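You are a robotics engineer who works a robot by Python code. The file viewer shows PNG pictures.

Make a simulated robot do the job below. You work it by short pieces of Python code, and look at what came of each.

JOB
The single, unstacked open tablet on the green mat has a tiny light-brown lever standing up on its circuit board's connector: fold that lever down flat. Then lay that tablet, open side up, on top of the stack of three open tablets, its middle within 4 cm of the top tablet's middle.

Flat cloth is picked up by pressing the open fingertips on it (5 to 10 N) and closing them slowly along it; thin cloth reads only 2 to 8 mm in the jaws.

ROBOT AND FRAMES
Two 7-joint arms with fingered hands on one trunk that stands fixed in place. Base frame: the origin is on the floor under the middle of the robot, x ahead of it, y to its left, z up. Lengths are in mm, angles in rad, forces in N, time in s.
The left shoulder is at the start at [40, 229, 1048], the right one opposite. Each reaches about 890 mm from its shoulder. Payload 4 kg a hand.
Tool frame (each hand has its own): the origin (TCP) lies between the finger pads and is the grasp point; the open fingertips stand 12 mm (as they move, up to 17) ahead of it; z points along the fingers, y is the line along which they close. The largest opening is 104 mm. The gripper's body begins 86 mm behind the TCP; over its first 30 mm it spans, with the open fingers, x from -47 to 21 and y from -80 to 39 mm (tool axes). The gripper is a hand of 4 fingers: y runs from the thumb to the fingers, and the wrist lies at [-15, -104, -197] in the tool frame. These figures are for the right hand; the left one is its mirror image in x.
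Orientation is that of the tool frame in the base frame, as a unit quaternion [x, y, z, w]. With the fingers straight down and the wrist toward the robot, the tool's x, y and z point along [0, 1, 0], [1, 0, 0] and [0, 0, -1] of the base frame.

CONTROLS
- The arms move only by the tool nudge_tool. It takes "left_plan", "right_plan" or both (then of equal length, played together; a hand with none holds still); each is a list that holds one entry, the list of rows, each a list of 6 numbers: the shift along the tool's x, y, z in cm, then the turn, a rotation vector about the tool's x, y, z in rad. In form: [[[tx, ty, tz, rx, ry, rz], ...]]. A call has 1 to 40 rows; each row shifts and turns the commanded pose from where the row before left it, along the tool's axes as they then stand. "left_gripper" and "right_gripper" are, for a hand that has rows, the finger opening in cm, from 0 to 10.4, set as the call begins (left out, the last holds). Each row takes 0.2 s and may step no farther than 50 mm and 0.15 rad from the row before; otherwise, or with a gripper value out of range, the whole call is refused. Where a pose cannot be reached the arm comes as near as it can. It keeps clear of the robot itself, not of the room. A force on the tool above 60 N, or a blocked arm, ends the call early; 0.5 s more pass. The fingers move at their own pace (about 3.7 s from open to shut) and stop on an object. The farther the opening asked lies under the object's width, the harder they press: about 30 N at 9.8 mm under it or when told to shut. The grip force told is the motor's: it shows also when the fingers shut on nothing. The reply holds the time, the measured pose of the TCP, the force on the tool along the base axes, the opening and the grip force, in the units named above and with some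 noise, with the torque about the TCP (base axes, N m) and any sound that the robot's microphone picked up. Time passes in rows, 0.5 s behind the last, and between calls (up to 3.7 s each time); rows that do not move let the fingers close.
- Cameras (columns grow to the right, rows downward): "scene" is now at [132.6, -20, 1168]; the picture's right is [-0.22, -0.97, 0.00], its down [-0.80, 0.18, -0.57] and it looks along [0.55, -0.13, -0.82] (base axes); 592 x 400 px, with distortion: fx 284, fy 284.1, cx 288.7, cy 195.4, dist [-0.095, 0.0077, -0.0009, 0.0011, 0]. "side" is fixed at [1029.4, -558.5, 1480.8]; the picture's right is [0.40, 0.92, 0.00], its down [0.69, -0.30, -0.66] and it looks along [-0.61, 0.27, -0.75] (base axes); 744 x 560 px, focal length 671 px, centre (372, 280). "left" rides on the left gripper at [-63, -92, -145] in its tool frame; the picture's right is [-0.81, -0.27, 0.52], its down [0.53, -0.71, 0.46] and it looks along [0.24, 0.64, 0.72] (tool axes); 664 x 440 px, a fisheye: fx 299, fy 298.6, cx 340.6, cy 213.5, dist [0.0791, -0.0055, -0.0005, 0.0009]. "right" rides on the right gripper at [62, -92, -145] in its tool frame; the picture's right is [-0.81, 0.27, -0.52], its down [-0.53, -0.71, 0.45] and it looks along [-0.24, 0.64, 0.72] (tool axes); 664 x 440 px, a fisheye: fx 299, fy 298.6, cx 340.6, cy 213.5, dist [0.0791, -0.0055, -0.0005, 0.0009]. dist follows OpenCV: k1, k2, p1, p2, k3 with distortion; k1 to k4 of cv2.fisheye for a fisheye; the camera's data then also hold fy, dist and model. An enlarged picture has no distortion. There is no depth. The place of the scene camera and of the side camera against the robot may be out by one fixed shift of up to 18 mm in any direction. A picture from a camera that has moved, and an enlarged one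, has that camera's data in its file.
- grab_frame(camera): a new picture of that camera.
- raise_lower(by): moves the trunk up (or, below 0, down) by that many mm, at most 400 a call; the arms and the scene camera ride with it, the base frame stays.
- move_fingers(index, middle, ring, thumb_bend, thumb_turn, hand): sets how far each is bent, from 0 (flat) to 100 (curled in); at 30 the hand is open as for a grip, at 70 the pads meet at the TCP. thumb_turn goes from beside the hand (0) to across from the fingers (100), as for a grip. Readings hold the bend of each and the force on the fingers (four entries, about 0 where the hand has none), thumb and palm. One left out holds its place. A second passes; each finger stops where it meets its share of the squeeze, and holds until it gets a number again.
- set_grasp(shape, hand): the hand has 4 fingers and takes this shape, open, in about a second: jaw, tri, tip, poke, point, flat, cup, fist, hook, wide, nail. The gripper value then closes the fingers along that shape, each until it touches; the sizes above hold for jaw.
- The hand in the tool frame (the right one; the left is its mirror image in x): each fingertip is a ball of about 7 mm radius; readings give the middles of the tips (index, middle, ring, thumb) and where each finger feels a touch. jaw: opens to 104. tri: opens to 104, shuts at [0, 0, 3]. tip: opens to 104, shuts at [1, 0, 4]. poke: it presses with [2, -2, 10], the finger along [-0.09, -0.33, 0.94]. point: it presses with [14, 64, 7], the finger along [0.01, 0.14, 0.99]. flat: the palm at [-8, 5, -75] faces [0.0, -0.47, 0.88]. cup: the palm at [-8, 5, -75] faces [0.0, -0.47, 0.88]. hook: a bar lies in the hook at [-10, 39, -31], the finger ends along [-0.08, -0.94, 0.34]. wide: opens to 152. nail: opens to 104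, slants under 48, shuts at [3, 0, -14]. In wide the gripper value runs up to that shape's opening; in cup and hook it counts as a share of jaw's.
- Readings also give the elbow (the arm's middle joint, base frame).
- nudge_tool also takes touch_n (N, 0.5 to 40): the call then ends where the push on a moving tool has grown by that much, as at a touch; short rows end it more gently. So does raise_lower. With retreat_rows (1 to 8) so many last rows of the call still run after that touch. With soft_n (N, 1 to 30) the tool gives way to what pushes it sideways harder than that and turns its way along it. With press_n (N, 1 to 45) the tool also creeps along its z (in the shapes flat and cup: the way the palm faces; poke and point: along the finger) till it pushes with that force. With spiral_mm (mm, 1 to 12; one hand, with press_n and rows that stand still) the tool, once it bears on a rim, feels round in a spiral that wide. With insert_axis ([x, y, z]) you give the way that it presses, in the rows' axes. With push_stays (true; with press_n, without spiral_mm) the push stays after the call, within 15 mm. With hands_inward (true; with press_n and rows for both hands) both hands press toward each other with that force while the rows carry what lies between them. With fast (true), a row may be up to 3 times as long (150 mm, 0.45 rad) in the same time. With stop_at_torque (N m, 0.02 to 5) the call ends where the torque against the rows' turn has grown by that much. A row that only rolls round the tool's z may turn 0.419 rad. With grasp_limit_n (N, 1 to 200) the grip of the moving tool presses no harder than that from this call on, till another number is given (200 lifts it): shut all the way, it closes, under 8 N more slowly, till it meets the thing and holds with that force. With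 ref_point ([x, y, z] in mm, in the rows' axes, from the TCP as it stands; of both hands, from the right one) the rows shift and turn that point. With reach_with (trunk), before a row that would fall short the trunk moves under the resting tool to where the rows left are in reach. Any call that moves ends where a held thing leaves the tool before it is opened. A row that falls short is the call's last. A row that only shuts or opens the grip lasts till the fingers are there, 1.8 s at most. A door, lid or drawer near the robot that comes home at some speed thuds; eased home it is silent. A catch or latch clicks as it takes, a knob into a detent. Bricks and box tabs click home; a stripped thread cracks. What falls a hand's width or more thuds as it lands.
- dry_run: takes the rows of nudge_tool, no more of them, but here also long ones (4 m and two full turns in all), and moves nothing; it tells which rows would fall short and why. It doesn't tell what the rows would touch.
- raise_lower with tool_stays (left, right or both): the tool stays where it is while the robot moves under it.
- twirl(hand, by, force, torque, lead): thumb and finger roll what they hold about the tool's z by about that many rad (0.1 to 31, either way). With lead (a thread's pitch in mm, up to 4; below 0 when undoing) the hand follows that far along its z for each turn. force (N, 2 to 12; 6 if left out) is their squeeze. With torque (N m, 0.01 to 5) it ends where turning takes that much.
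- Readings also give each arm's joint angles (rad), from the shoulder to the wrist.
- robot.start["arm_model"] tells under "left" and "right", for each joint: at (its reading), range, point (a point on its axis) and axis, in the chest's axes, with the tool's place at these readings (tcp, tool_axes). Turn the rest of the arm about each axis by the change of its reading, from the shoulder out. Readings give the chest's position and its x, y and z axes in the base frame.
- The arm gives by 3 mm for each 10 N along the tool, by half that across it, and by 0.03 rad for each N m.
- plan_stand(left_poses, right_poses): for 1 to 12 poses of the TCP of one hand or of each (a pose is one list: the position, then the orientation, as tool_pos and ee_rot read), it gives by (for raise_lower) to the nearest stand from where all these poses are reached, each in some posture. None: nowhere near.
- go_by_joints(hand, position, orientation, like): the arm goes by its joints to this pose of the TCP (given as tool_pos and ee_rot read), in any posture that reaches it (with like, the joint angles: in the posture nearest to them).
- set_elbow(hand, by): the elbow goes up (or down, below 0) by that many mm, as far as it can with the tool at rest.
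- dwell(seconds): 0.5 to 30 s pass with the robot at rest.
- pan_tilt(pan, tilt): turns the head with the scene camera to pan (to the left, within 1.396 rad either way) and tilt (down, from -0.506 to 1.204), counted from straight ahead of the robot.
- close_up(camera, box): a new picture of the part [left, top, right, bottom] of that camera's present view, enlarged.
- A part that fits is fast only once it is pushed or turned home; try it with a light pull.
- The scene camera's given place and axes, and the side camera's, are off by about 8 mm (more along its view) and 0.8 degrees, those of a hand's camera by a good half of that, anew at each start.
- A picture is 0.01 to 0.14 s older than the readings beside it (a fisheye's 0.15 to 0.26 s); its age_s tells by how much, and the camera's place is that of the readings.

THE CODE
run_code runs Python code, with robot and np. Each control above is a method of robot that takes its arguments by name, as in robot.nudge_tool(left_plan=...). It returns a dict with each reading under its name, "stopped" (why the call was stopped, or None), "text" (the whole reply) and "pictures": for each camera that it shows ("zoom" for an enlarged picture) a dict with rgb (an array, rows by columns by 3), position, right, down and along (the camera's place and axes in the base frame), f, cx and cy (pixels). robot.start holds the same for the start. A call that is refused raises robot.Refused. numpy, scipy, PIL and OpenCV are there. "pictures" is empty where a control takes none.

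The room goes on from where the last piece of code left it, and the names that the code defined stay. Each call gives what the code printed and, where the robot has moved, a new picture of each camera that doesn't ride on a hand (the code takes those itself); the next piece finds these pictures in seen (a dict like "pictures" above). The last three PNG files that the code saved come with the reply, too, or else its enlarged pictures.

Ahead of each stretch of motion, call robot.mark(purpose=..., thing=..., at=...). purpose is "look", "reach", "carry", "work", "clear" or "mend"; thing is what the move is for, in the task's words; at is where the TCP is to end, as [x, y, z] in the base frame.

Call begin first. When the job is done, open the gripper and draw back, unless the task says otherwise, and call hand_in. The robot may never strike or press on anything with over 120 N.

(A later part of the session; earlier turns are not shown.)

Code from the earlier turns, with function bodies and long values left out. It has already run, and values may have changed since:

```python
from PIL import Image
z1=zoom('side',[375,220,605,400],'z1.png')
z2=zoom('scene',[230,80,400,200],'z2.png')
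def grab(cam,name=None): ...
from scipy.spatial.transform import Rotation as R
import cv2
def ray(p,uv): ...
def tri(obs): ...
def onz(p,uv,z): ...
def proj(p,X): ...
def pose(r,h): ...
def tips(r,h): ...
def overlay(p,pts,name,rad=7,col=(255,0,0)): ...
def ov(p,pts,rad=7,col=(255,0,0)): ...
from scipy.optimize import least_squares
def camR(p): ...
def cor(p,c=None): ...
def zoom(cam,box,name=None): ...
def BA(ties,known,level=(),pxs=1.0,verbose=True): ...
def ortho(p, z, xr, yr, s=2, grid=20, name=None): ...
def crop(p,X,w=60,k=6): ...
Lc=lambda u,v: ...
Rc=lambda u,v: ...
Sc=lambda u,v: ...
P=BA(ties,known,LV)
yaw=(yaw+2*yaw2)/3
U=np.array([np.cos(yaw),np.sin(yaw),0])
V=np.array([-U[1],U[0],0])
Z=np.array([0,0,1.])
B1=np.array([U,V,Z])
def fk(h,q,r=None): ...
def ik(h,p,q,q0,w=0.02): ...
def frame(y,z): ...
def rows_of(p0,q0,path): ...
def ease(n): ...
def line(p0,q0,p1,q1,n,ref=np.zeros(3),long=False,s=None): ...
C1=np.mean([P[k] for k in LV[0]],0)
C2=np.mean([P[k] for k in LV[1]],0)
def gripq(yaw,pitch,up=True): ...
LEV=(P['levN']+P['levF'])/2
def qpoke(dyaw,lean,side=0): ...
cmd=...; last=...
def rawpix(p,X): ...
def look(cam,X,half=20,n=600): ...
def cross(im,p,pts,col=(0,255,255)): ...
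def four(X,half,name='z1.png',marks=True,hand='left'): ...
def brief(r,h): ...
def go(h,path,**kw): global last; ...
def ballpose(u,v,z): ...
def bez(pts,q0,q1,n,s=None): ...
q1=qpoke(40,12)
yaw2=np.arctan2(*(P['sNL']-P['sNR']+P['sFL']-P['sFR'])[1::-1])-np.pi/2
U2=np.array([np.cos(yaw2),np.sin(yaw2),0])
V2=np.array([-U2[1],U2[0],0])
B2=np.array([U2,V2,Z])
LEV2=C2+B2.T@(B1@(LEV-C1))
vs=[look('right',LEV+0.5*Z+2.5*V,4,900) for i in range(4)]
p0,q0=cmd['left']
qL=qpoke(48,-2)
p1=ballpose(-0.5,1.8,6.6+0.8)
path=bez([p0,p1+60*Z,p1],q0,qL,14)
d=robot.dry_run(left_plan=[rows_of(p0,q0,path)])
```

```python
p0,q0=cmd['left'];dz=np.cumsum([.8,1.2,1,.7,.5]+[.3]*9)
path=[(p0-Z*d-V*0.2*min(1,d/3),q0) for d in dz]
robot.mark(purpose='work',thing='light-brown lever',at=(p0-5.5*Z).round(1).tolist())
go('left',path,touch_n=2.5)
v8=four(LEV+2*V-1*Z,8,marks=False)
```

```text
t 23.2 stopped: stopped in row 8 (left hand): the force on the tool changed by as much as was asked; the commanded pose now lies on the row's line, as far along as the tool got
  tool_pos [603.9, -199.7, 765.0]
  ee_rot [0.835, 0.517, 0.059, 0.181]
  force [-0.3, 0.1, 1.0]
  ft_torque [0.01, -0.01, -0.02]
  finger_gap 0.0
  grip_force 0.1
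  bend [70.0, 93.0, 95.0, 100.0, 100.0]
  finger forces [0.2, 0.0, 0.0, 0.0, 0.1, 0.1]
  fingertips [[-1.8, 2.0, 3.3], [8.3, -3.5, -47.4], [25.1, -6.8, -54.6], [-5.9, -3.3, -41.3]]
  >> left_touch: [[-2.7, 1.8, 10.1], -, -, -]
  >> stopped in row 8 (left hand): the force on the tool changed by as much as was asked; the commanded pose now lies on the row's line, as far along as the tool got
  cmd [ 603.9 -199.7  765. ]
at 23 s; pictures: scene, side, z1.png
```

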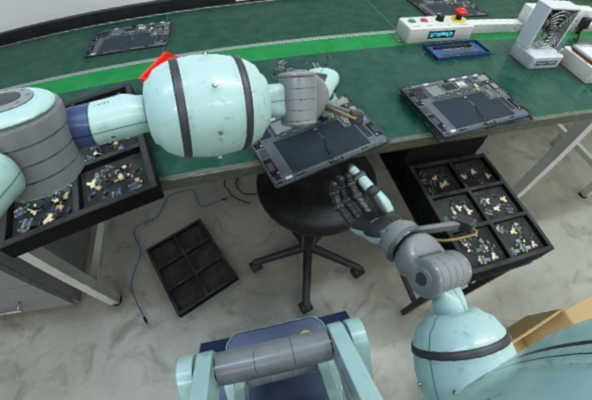

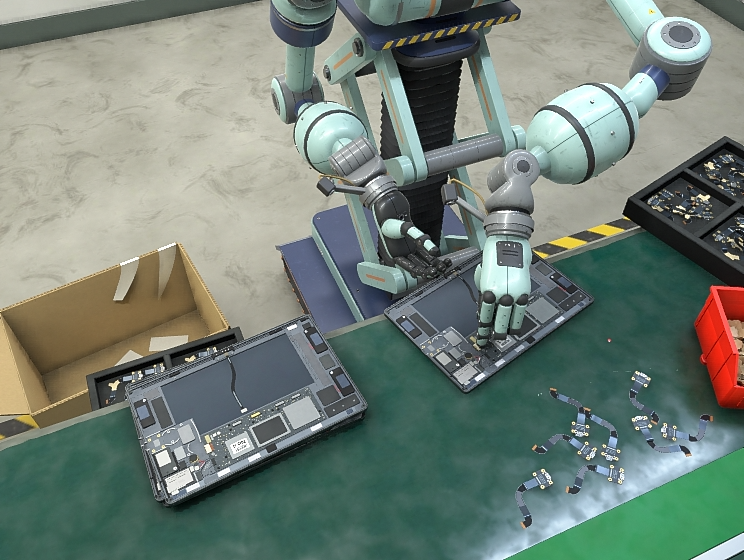

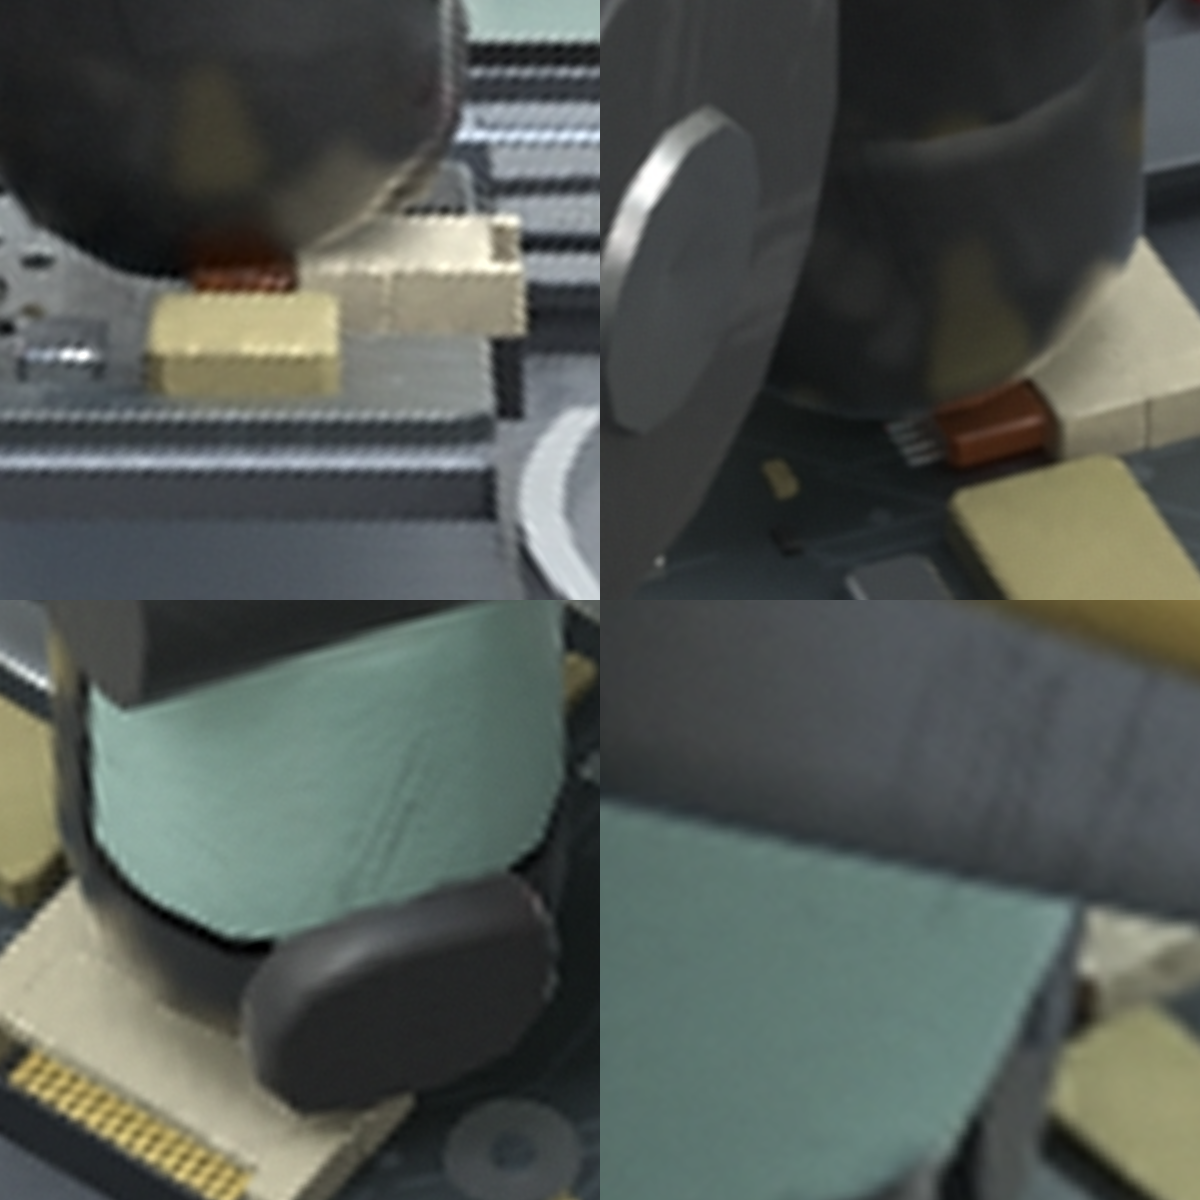

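```python
a=look('right',LEV+0.3*Z+2.5*V,3.5,800);b=look('left',LEV-5*U-2*Z+1*V,4,800)
g=lambda im,k=.6:(255*(im/255.)**k).astype(np.uint8)
Image.fromarray(np.hstack([g(a['rgb']),g(b['rgb'])])).save('z1.png')
d=proj(b,LEV+V)-proj(b,LEV);e=proj(b,LEV+Z)-proj(b,LEV);print(d,e)
```

```text
[-90.699  23.863] [ -0.359 -78.809]
at 23 s; pictures: z1.png
```

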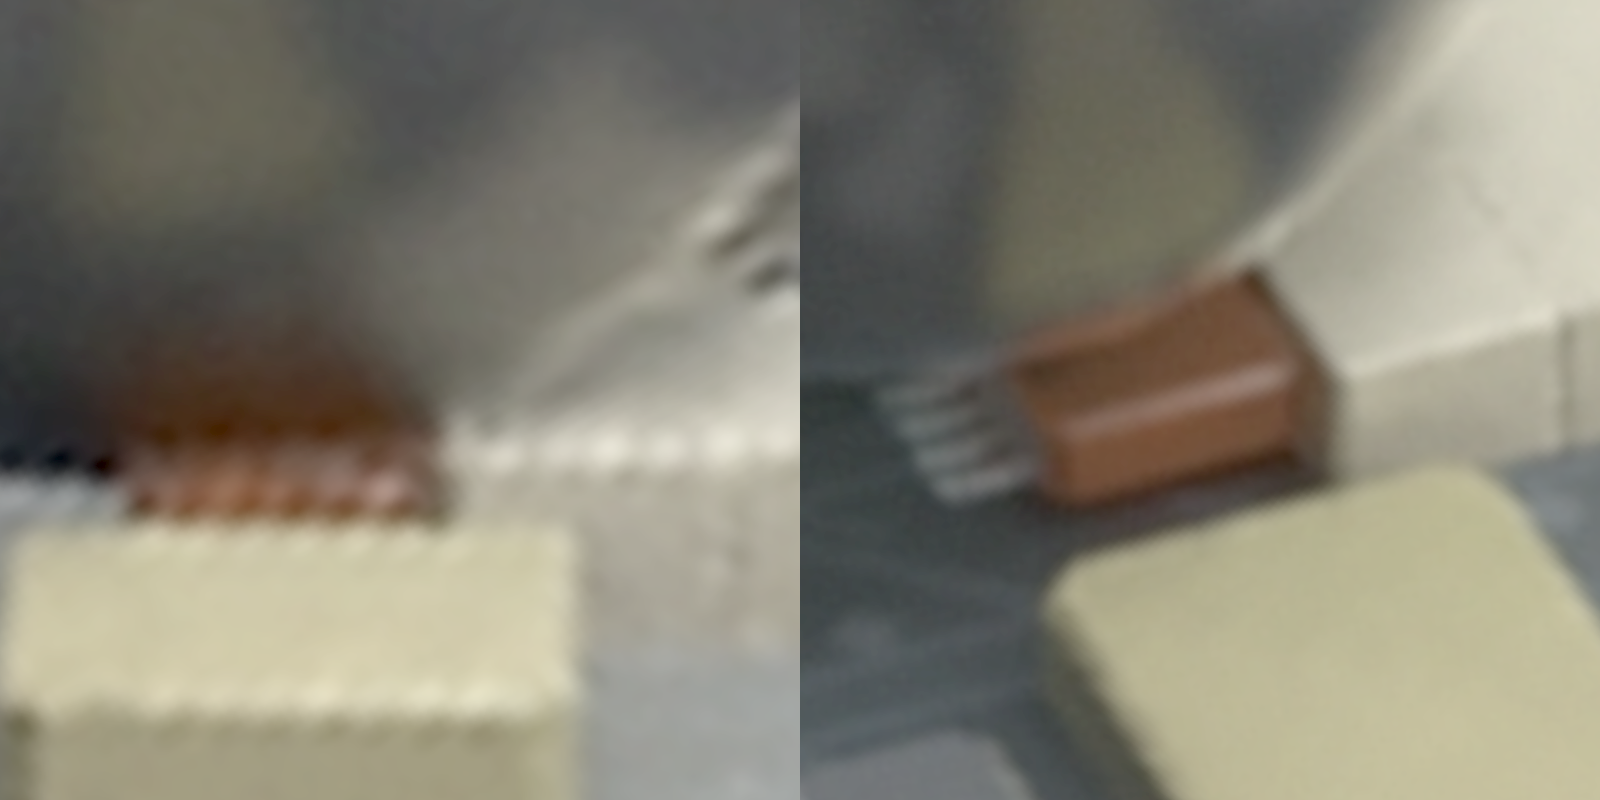

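```python
p0,q0=cmd['left'];p1=np.array([590,-50,885.]);q1=qpoke(42,10)
path=bez([p0,p0+70*Z,p1],q0,q1,12)
robot.mark(purpose='clear',thing='light-brown lever',at=p1.tolist())
go('left',path)
a=look('right',LEV+0.5*Z+2.5*V,5,600);b=look('left',LEV-1.5*Z,10,600)
Image.fromarray(np.hstack([a['rgb'],b['rgb']])).save('z2.png')
brief(last,'right')
EDGE=C1-84*U
vs=[look(c,EDGE-10*U-5*Z,55) for c in('right','left','side','scene')]
ims=[cross(ov(v,tips(last,'right')),v,[np.array([471.648,-176.991,756.877])]) for v in vs]
Image.fromarray(np.vstack([np.hstack(ims[:2]),np.hstack(ims[2:])])).save('z1.png')
```

```text
t 26.1 stopped: None
  tool_pos [589.9, -50.1, 884.8]
  ee_rot [0.869, 0.485, 0.003, 0.094]
  force [-0.1, 0.5, -0.3]
  ft_torque [-0.01, -0.01, 0.0]
  finger_gap 0.0
  grip_force 0.0
  bend [71.0, 93.0, 95.0, 100.0, 100.0]
  finger forces [0.0, 0.0, 0.1, 0.0, 0.0, 0.0]
  fingertips [[-3.0, -0.2, 2.6], [8.3, -3.5, -47.4], [25.1, -6.8, -54.6], [-5.9, -3.3, -41.3]]
  cmd [590. -50. 885.]
t 26.1 stopped: None
  tool_pos [437.5, -188.6, 751.8]
  ee_rot [-0.481, 0.371, -0.485, 0.629]
  force [0.0, 0.5, -0.1]
  ft_torque [0.03, 0.02, -0.01]
  finger_gap 21.5
  grip_force 0.1
  bend [62.0, 61.0, 61.0, 62.0, 100.0]
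  finger forces [0.1, 0.1, 0.0, 0.1, 0.0, 0.0]
  fingertips [[6.8, 18.5, 4.7], [-11.4, 18.1, 4.5], [-26.6, 18.6, 0.3], [-0.3, -18.7, 3.1]]
at 26 s; pictures: scene, side, z2.png, z1.png
```

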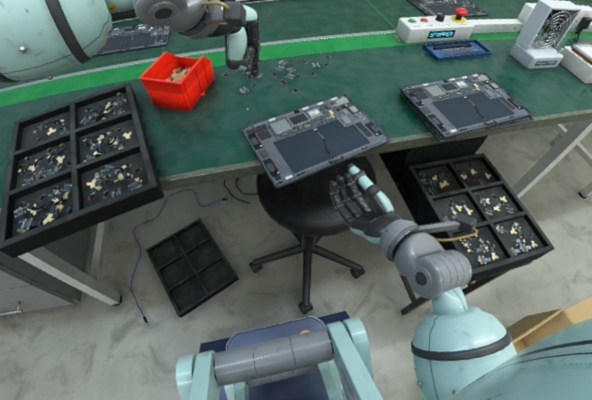

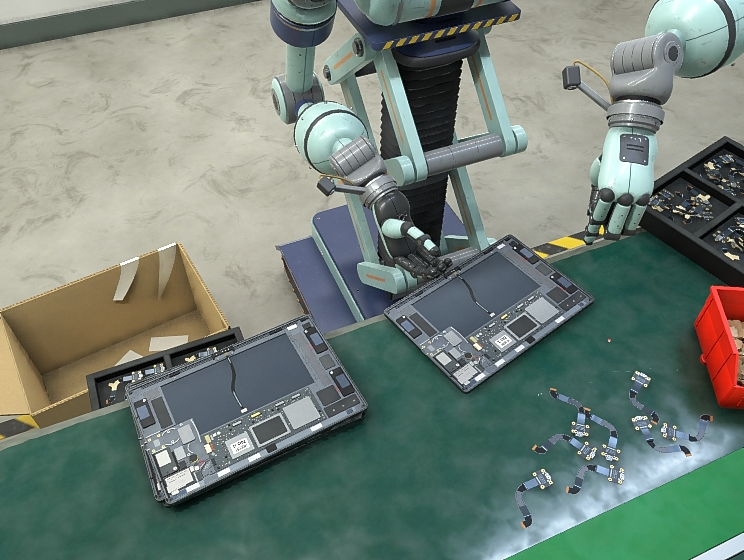

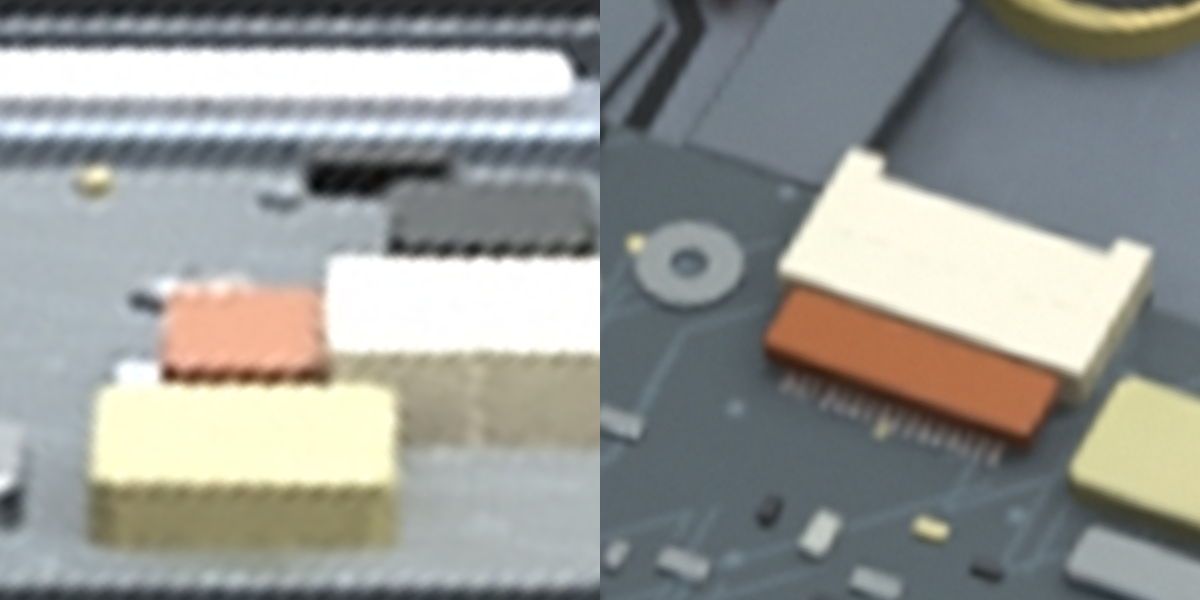

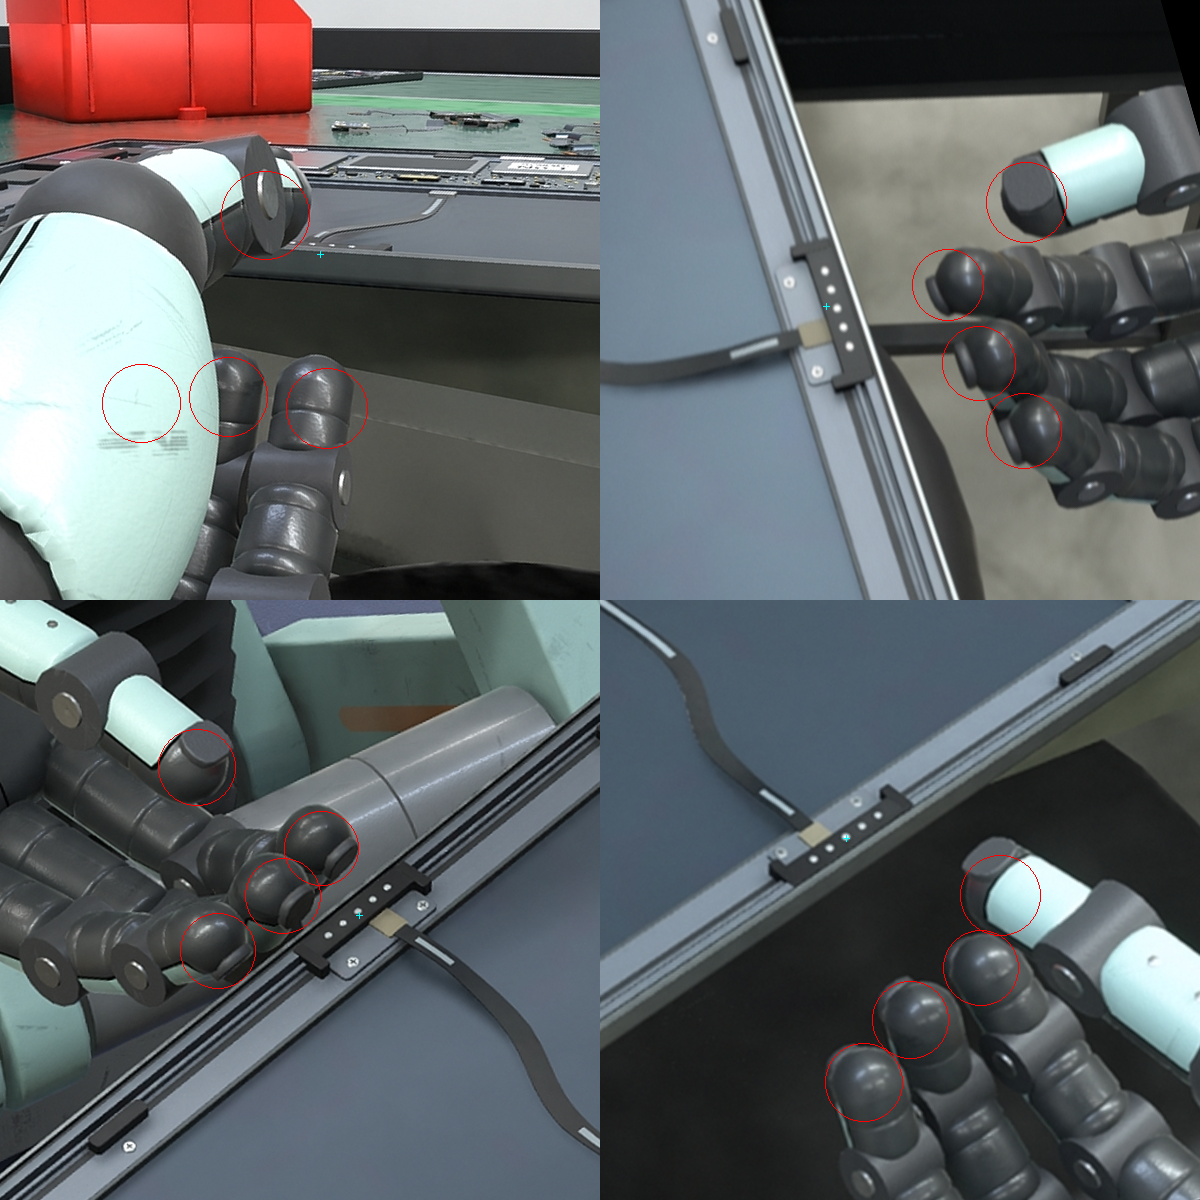

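```python
oR=np.array([4,10]);oL=np.array([-11,-2])
a,e1=tri([(vs[0],np.array([267,195])+oR),(vs[2],(67,110))]);b,e2=tri([(vs[1],np.array([582,197])+oL),(vs[3],(492,361))])
tb,e3=tri([(vs[1],np.array([436,203])+oL),(vs[2],(196,168)),(vs[3],(400,287))])
ib,e4=tri([(vs[0],np.array([315,390])+oR),(vs[1],np.array([366,280])+oL),(vs[2],(215,345)),(vs[3],(382,368))])
for n,x,e in(('IP r',a,e1),('IP l',b,e2),('thumb',tb,e3),('index',ib,e4)):print(n,B1@(x-EDGE),e)
print((tips(last,'right')-EDGE)@B1.T,EDGE)
# bench edge from two opposite cameras
w=[look(c,[499,-335,745],45) for c in('right','left','side','scene')]
ims=[cross(v['rgb'].copy(),v,[np.array([499,y,750.]) for y in(-310,-335,-360)]) for v in w]
Image.fromarray(np.vstack([np.hstack(ims[:2]),np.hstack(ims[2:])])).save('z1.png')
```

```text
IP r [-57.594 -10.968  20.433] [0.1, 0.1]
IP l [-57.9     3.102  18.513] [2.9, 2.9]
thumb [-33.279  -2.212  15.438] [0.5, 0.3, 0.5]
index [-23.616  -8.451 -19.222] [0.7, 0.7, 0.7, 0.3]
[[-22.557  -8.883 -20.83 ]
 [-22.837   9.317 -20.494]
 [-26.745  24.521 -22.074]
 [-33.837  -1.777  14.653]] [ 467.845 -178.447  756.006]
at 26 s; pictures: z1.png
```

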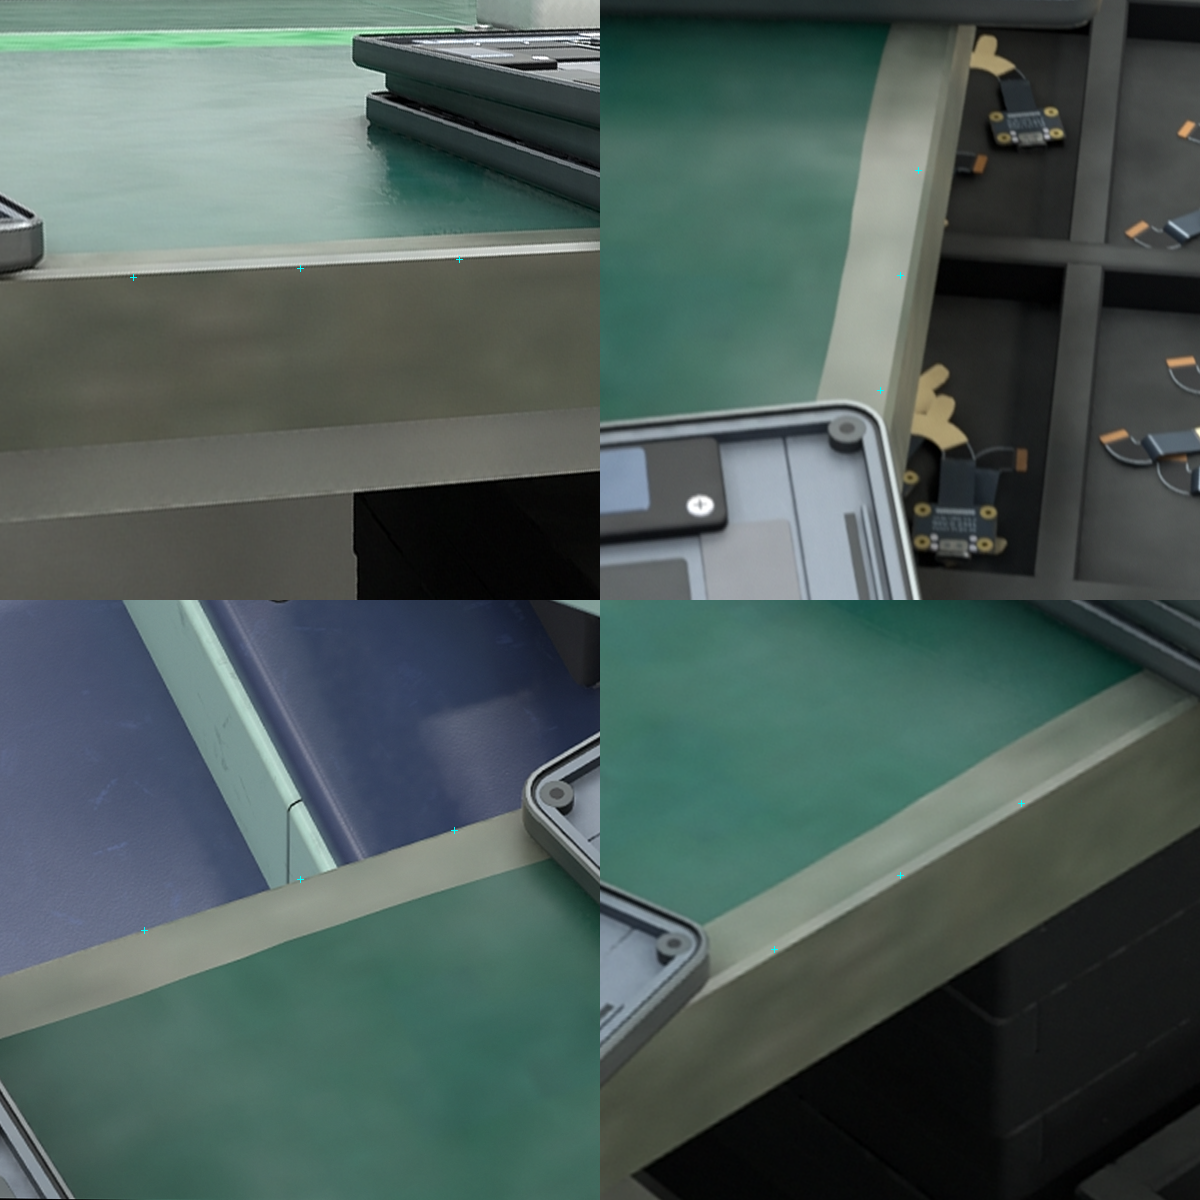

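```python
p0,q0=cmd['right'];p1=p0+42.5*U-1.7*Z
robot.mark(purpose='reach',thing='single open tablet',at=(p1+2.5*U).round(1).tolist())
go('right',line(p0,q0,p1,q0,8),touch_n=4)
if not last['stopped']:
    path=[(p1+U*d,q0) for d in(1.2,2.1,2.5,2.5,2.5,2.5,2.5,2.5)]
    go('right',path,right_gripper=0)
def gripview(X,half=55,name='z1.png'):
    vs=[look(c,X,half) for c in('right','left','side','scene')]
    ims=[ov(v,tips(last,'right')) for v in vs]
    Image.fromarray(np.vstack([np.hstack(ims[:2]),np.hstack(ims[2:])])).save(name);return vs
vs=gripview(EDGE+10*U-5*Z)
print((tips(last,'right')-EDGE)@B1.T)
```

```text
t 28.3 stopped: None
  tool_pos [477.3, -178.3, 750.6]
  ee_rot [-0.481, 0.372, -0.485, 0.629]
  force [0.1, -0.3, -0.2]
  ft_torque [-0.01, -0.01, -0.04]
  finger_gap 21.5
  grip_force 0.0
  bend [62.0, 61.0, 61.0, 62.0, 100.0]
  finger forces [0.0, 0.0, 0.0, 0.1, 0.0, 0.1]
  fingertips [[6.8, 18.5, 4.7], [-11.4, 18.1, 4.5], [-26.6, 18.6, 0.3], [-0.3, -18.7, 3.1]]
  cmd [ 479.018 -179.636  749.3  ]
t 30.0 stopped: None
  tool_pos [479.6, -177.9, 750.6]
  ee_rot [-0.484, 0.371, -0.485, 0.627]
  force [1.5, 0.3, 0.5]
  ft_torque [-0.2, 0.17, -0.01]
  finger_gap 1.0
  grip_force 29.8
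  bend [70.0, 70.0, 70.0, 68.0, 100.0]
  finger forces [16.0, 7.1, 6.8, 0.0, 27.9, 0.0]
  fingertips [[6.8, 5.6, 4.4], [-11.0, 6.2, 3.4], [-28.4, 6.5, 0.3], [-0.2, -8.7, 1.6]]
  >> left_mean force: [0.13, -0.03, 0.08]
  >> right_mean force: [0.0, 0.2, -0.18]
  >> right_touch: [[7.3, 1.0, 4.6], [-11.6, 1.0, 3.1], [-27.9, 1.9, 1.3], [0.6, -4.7, -4.0]]
  cmd [ 481.436 -178.998  749.3  ]
[[ 17.189  -9.292  -9.662]
 [ 16.389   8.505 -10.573]
 [ 13.481  25.902 -11.732]
 [ 10.821  -2.232   3.413]]
at 30 s; pictures: scene, side, z1.png
```

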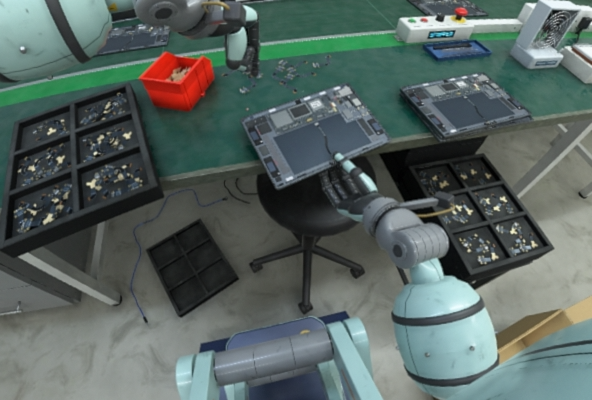

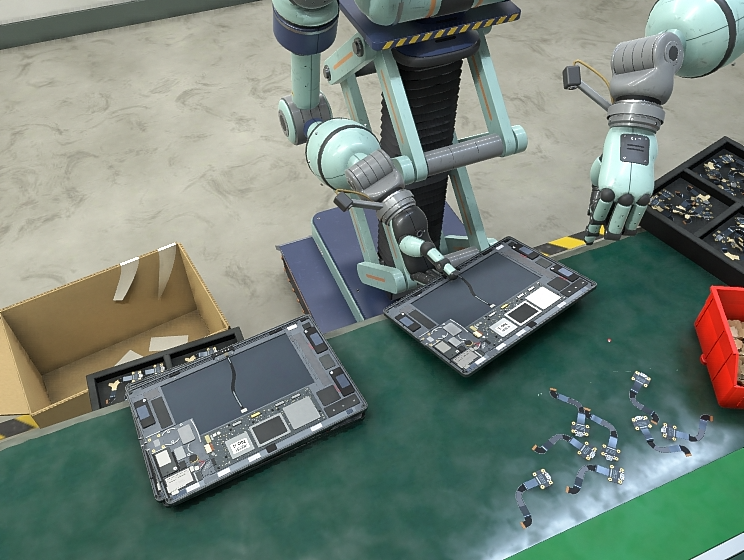

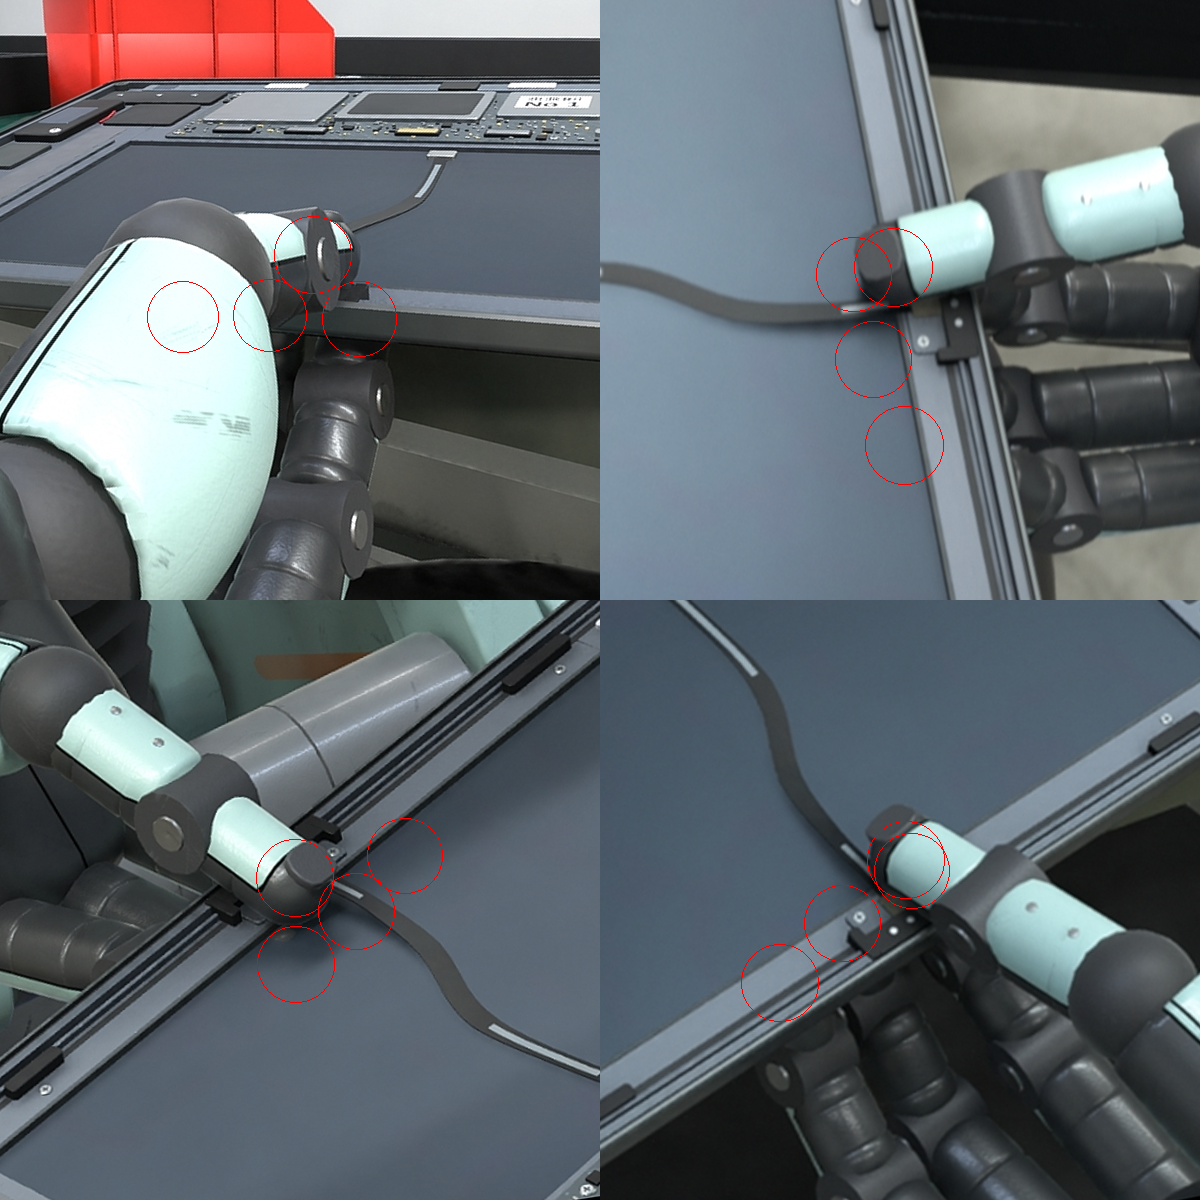

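```python
sift=cv2.SIFT_create(4000)
# reference top views in tablet coordinates (u,v), plane 0.5 mm under the screws
def tview(p,c,Rt,s=4):
    us=np.arange(90,-90,-1/s);vs_=np.arange(135,-135,-1/s);Vv,Uu=np.meshgrid(vs_,us)
    L=np.stack([Uu,Vv,np.full_like(Uu,-.3)],-1);uv=proj(p,c+L@Rt.T).astype(np.float32)
    return cv2.remap(p['rgb'],uv[...,0],uv[...,1],cv2.INTER_CUBIC)
px2t=lambda k,s=4:np.stack([90-k[:,1]/s,135-k[:,0]/s,np.full(len(k),-.3)],-1)
REF={'side':tview(cor(z1),C1,B1.T),'scene':tview(cor(z2),C1,B1.T)}
mask=np.zeros(REF['side'].shape[:2],np.uint8);mask[36:-36,44:-44]=255
gray=lambda im:cv2.cvtColor(im,cv2.COLOR_RGB2GRAY)
RK={c:sift.detectAndCompute(gray(REF[c]),mask) for c in REF}
def tpose(c,Rt,name='z1.png'):
    pics={}
    for cam in REF:
        g=dict(grab(cam));g['cam']=cam
        px=np.array([rawpix(cor(g),c+Rt@np.array([a*100,b*140,0])) for a in(-1,1) for b in(-1,1)])
        H,W=g['rgb'].shape[:2];lo=np.clip(px.min(0),0,[W,H]);hi=np.clip(px.max(0),0,[W,H])
        pics[cam]=cor(zoom(cam,[*lo,*hi]))
    for it in range(2):
        obs=[]
        for cam,p in pics.items():
            k,dsc=sift.detectAndCompute(gray(tview(p,c,Rt)),None)
            m=[a for a,b in cv2.BFMatcher().knnMatch(RK[cam][1],dsc,k=2) if a.distance<.75*b.distance]
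            A=np.array([RK[cam][0][a.queryIdx].pt for a in m]);Bq=np.array([k[a.trainIdx].pt for a in m])
            Hh,inl=cv2.findHomography(A,Bq,cv2.RANSAC,3);inl=inl.ravel()>0
            obs.append((p,px2t(A[inl]),proj(p,c+px2t(Bq[inl])@Rt.T)))
        f=lambda x:np.concatenate([(proj(p,c+x[:3]+L@(R.from_rotvec(x[3:]).as_matrix()@Rt).T)-uv).ravel() for p,L,uv in obs])
        s=least_squares(f,np.zeros(6),loss='soft_l1');c=c+s.x[:3];Rt=R.from_rotvec(s.x[3:]).as_matrix()@Rt
    print('n',[len(o[1]) for o in obs],'rms',np.sqrt(np.mean(s.fun**2)).round(2),'centre',c,'yaw,pitch(down),roll',R.from_matrix(Rt).as_euler('ZYX',degrees=True))
    print('bottom corners NL NR FR FL',[(c+Rt@np.array([a*84,b*127,-6])).round(1).tolist() for a,b in((-1,1),(-1,-1),(1,-1),(1,1))])
    Image.fromarray(np.vstack([tview(p,c,Rt,3) for p in pics.values()])).save(name)
    return c,Rt
Tc,Tr=tpose(C1+12*Z,B1.T@R.from_euler('y',-8,degrees=True).as_matrix())
```

```text
n [320, 427] rms 0.42 centre [ 545.876 -157.777  769.667] yaw,pitch(down),roll [ 14.931 -11.367  -1.19 ]
bottom corners NL NR FR FL [[435.3, -56.0, 744.6], [499.7, -301.6, 749.8], [658.8, -259.2, 782.9], [594.4, -13.6, 777.8]]
at 30 s; pictures: z1.png
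```

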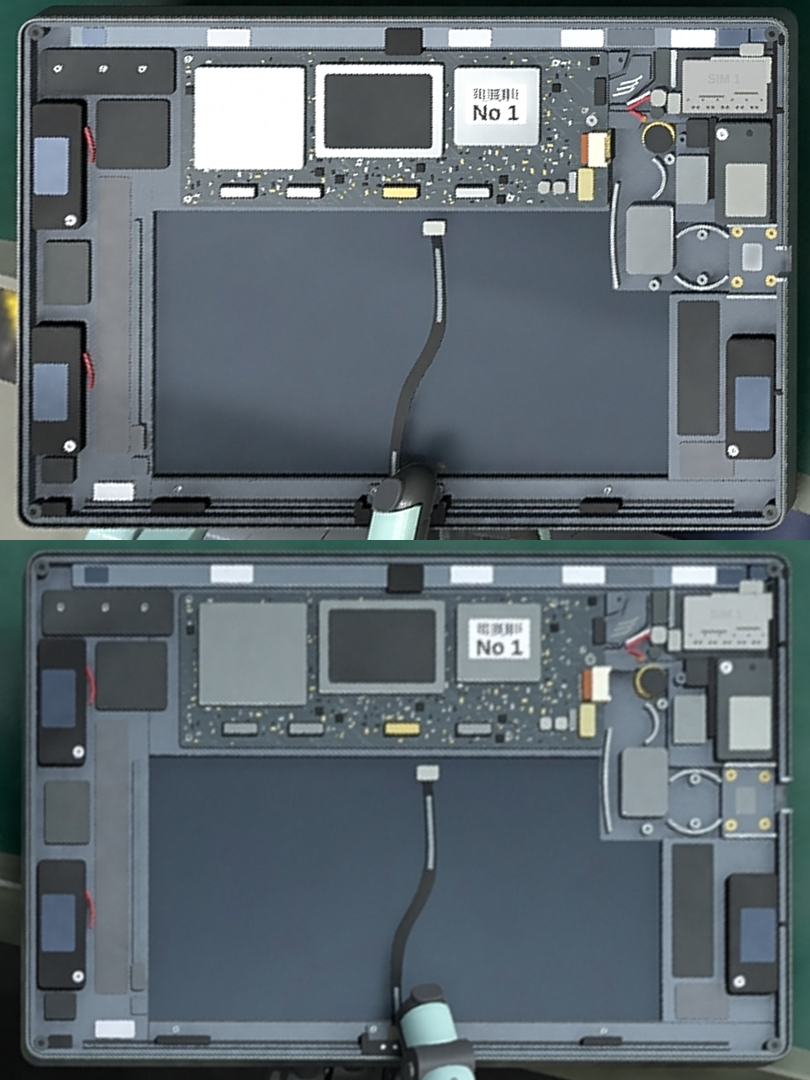

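```python
p0,q0=cmd['right'];p1=p0+np.array([-3,-12,50]);q1=gripq(yaw,np.radians(11))
robot.mark(purpose='carry',thing='single open tablet',at=[468,-530,772])
go('right',bez([p0,p0+30*Z,p1],q0,q1,8))
dq=(q1*q0.inv()).as_matrix()
Tc,Tr=tpose(p1+dq@(Tc-p0),dq@Tr)
print((tips(last,'right')-Tc)@Tr)
```

```text
t 32.0 stopped: None
  tool_pos [478.6, -190.9, 802.3]
  ee_rot [-0.501, 0.388, -0.473, 0.612]
  force [-0.5, 0.4, -1.8]
  ft_torque [-0.05, 0.2, -0.01]
  finger_gap 0.4
  grip_force 29.9
  bend [69.0, 71.0, 71.0, 69.0, 100.0]
  finger forces [20.2, 6.2, 2.9, 0.0, 27.0, 0.0]
  fingertips [[5.8, 7.0, 4.0], [-11.2, 5.2, 3.9], [-27.9, 3.1, -0.9], [2.2, -7.3, 0.9]]
  >> right_touch: [[6.7, 2.7, 4.7], [-11.6, 1.1, 3.5], [-27.0, -1.9, -0.6], [1.0, -3.2, -3.2]]
  cmd [ 478.436 -190.998  799.3  ]
n [430, 408] rms 0.45 centre [ 543.701 -168.556  817.913] yaw,pitch(down),roll [17.029 -9.818  7.152]
bottom corners NL NR FR FL [[425.8, -72.1, 813.3], [504.8, -311.5, 782.1], [663.1, -263.0, 810.8], [584.1, -23.6, 842.0]]
[[-66.512  -9.561  -9.39 ]
 [-65.934   7.519  -9.832]
 [-70.071  24.524 -10.088]
 [-69.834  -3.988   4.21 ]]
at 32 s; pictures: scene, side, z1.png
```

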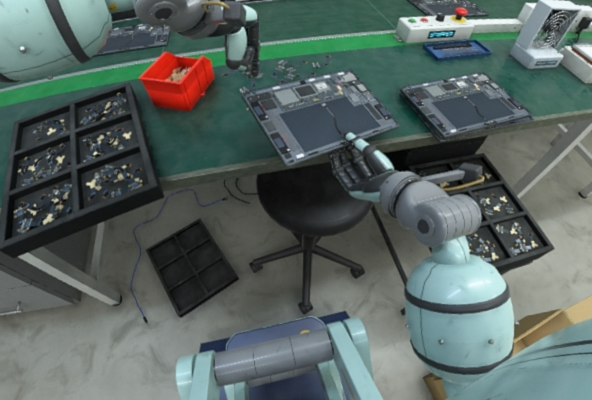

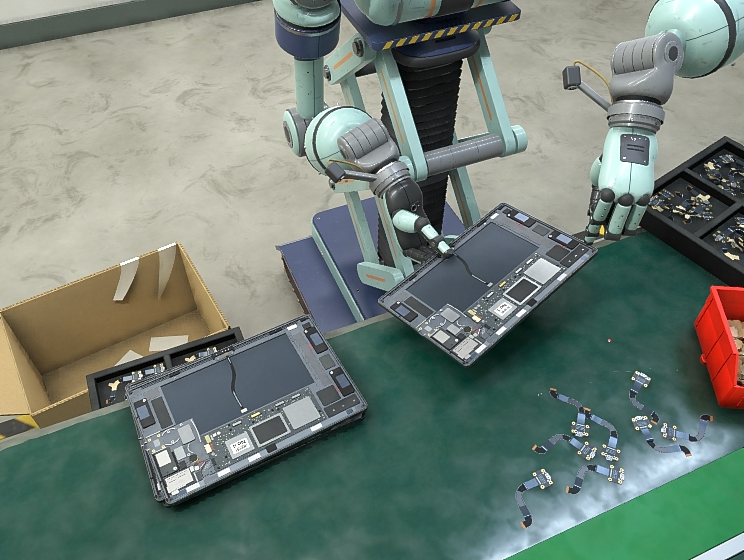

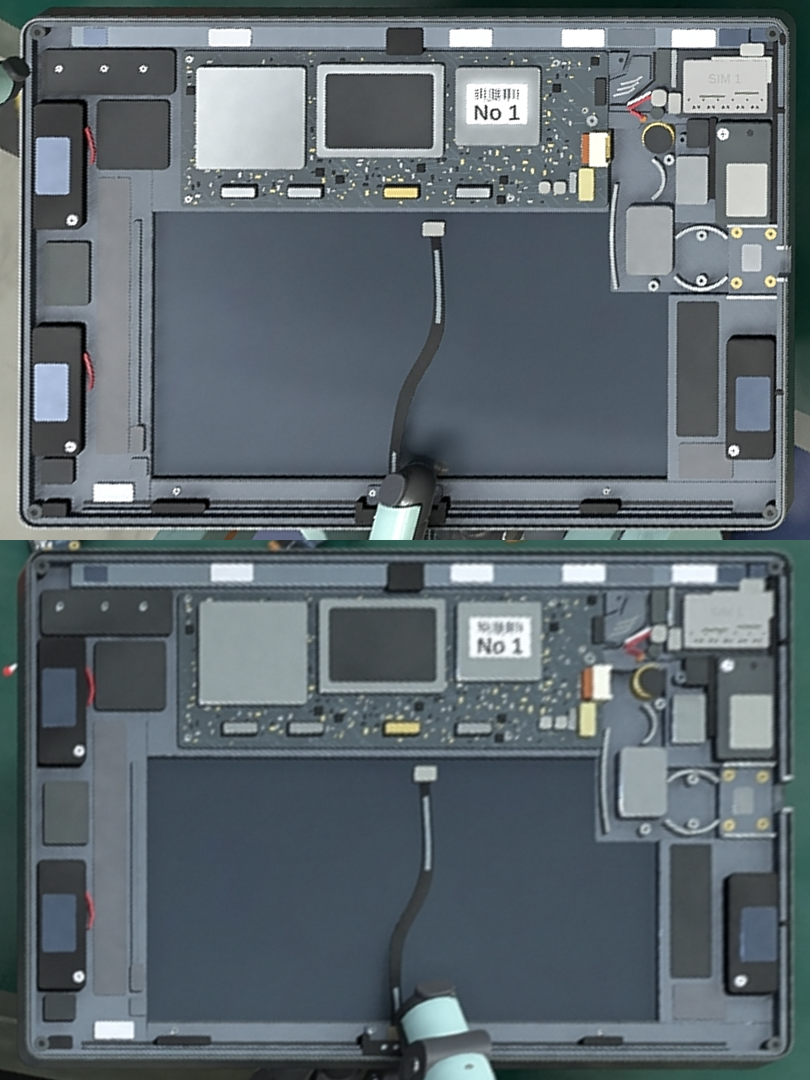

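```python
def hand_for(c,Rt):
    p0,q0=cmd['right'];D=Rt@Tr.T
    return c+D@(p0-Tc),R.from_matrix(D)*q0
Rg=R.from_euler('ZYX',[np.degrees(yaw2),-1,0],degrees=True).as_matrix();cg=C2-35*U2+(7+20)*Z
p0,q0=cmd['right'];p1,q1=hand_for(cg,Rg)
n=22;pp=bez([p0,p0+np.array([-3,-70,25]),p1+np.array([0,50,35]),p1],q0,q1,n)
rv=(q1*q0.inv()).as_rotvec();sr=np.concatenate([ease(14),np.ones(n-14)])
path=[(p,R.from_rotvec(rv*s)*q0) for (p,_),s in zip(pp,sr)]
for p,q in path[::2]:
    D=(q*q0.inv()).as_matrix();cs=np.array([p+D@(Tc+Tr@np.array([a*84,b*127,-6])-p0) for a in(-1,1) for b in(-1,1)]);print(p.round(),cs[:,1].min().round(),cs[:,2].min().round(),cs[:,2].max().round())
d=robot.dry_run(right_plan=[rows_of(p0,q0,path)]);print(d['text'])
if 'fall short' not in d['text']:
    robot.mark(purpose='carry',thing='single open tablet',at=(p1-20*Z).round().tolist())
    go('right',path)
    Tc,Tr=tpose(cg,Rg,'z2.png')
    print(B2@(Tc-C2));print((tips(last,'right')-Tc)@Tr);print((tips(last,'right')-C2)@B2.T)
    vs=gripview(C2-90*U2+5*Z)
```

```text
[ 478. -192.  800.] -313.0 783.0 842.0
[ 478. -203.  803.] -324.0 788.0 841.0
[ 477. -226.  808.] -348.0 795.0 839.0
[ 475. -263.  813.] -386.0 804.0 836.0
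[ 473. -313.  816.] -437.0 811.0 831.0
[ 471. -370.  817.] -494.0 815.0 825.0
[ 469. -425.  814.] -550.0 814.0 818.0
[ 467. -472.  809.] -597.0 809.0 812.0
[ 466. -505.  802.] -630.0 802.0 804.0
[ 466. -524.  795.] -649.0 795.0 798.0
[ 466. -532.  790.] -657.0 790.0 793.0
every row is in reach
right fingertips at the last pose, as now bent (base frame): [[469.0, -538.0, 784.0], [467.0, -521.0, 784.0], [462.0, -505.0, 784.0], [466.0, -533.0, 798.0]]
t 36.7 stopped: None
  tool_pos [464.9, -531.7, 789.5]
  ee_rot [0.534, -0.439, 0.527, -0.495]
  force [-0.3, 0.5, -2.8]
  ft_torque [-0.05, 0.23, 0.0]
  finger_gap 0.0
  grip_force 29.7
  bend [70.0, 70.0, 71.0, 69.0, 100.0]
  finger forces [20.7, 6.0, 3.8, 0.0, 29.0, 0.0]
  fingertips [[6.3, 6.6, 4.4], [-10.8, 5.7, 3.3], [-27.3, 4.8, 0.0], [-0.5, -6.4, 2.0]]
  >> right_touch: [[5.8, 2.3, 4.2], [-11.9, 0.8, 2.6], [-26.4, 0.3, -0.6], [0.3, -4.5, -3.1]]
  cmd [ 465.994 -533.115  789.529]
n [199, 219] rms 0.86 centre [ 535.321 -522.592  795.494] yaw,pitch(down),roll [ 5.336 -0.89  -2.868]
bottom corners NL NR FR FL [[440.1, -404.4, 781.8], [463.5, -657.0, 794.5], [630.8, -641.4, 797.2], [607.4, -388.8, 784.5]]
[-35.963  -0.167  25.488]
[[-66.675  -9.2   -10.967]
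 [-67.273   7.942 -11.45 ]
 [-70.088  24.549 -11.947]
 [-69.197  -1.32    1.384]]
[[-102.605   -8.905   13.96 ]
 [-102.926    8.198   12.611]
 [-105.471   24.799   11.24 ]
 [-105.185   -0.378   25.86 ]]
at 37 s; pictures: scene, side, z2.png, z1.png
```

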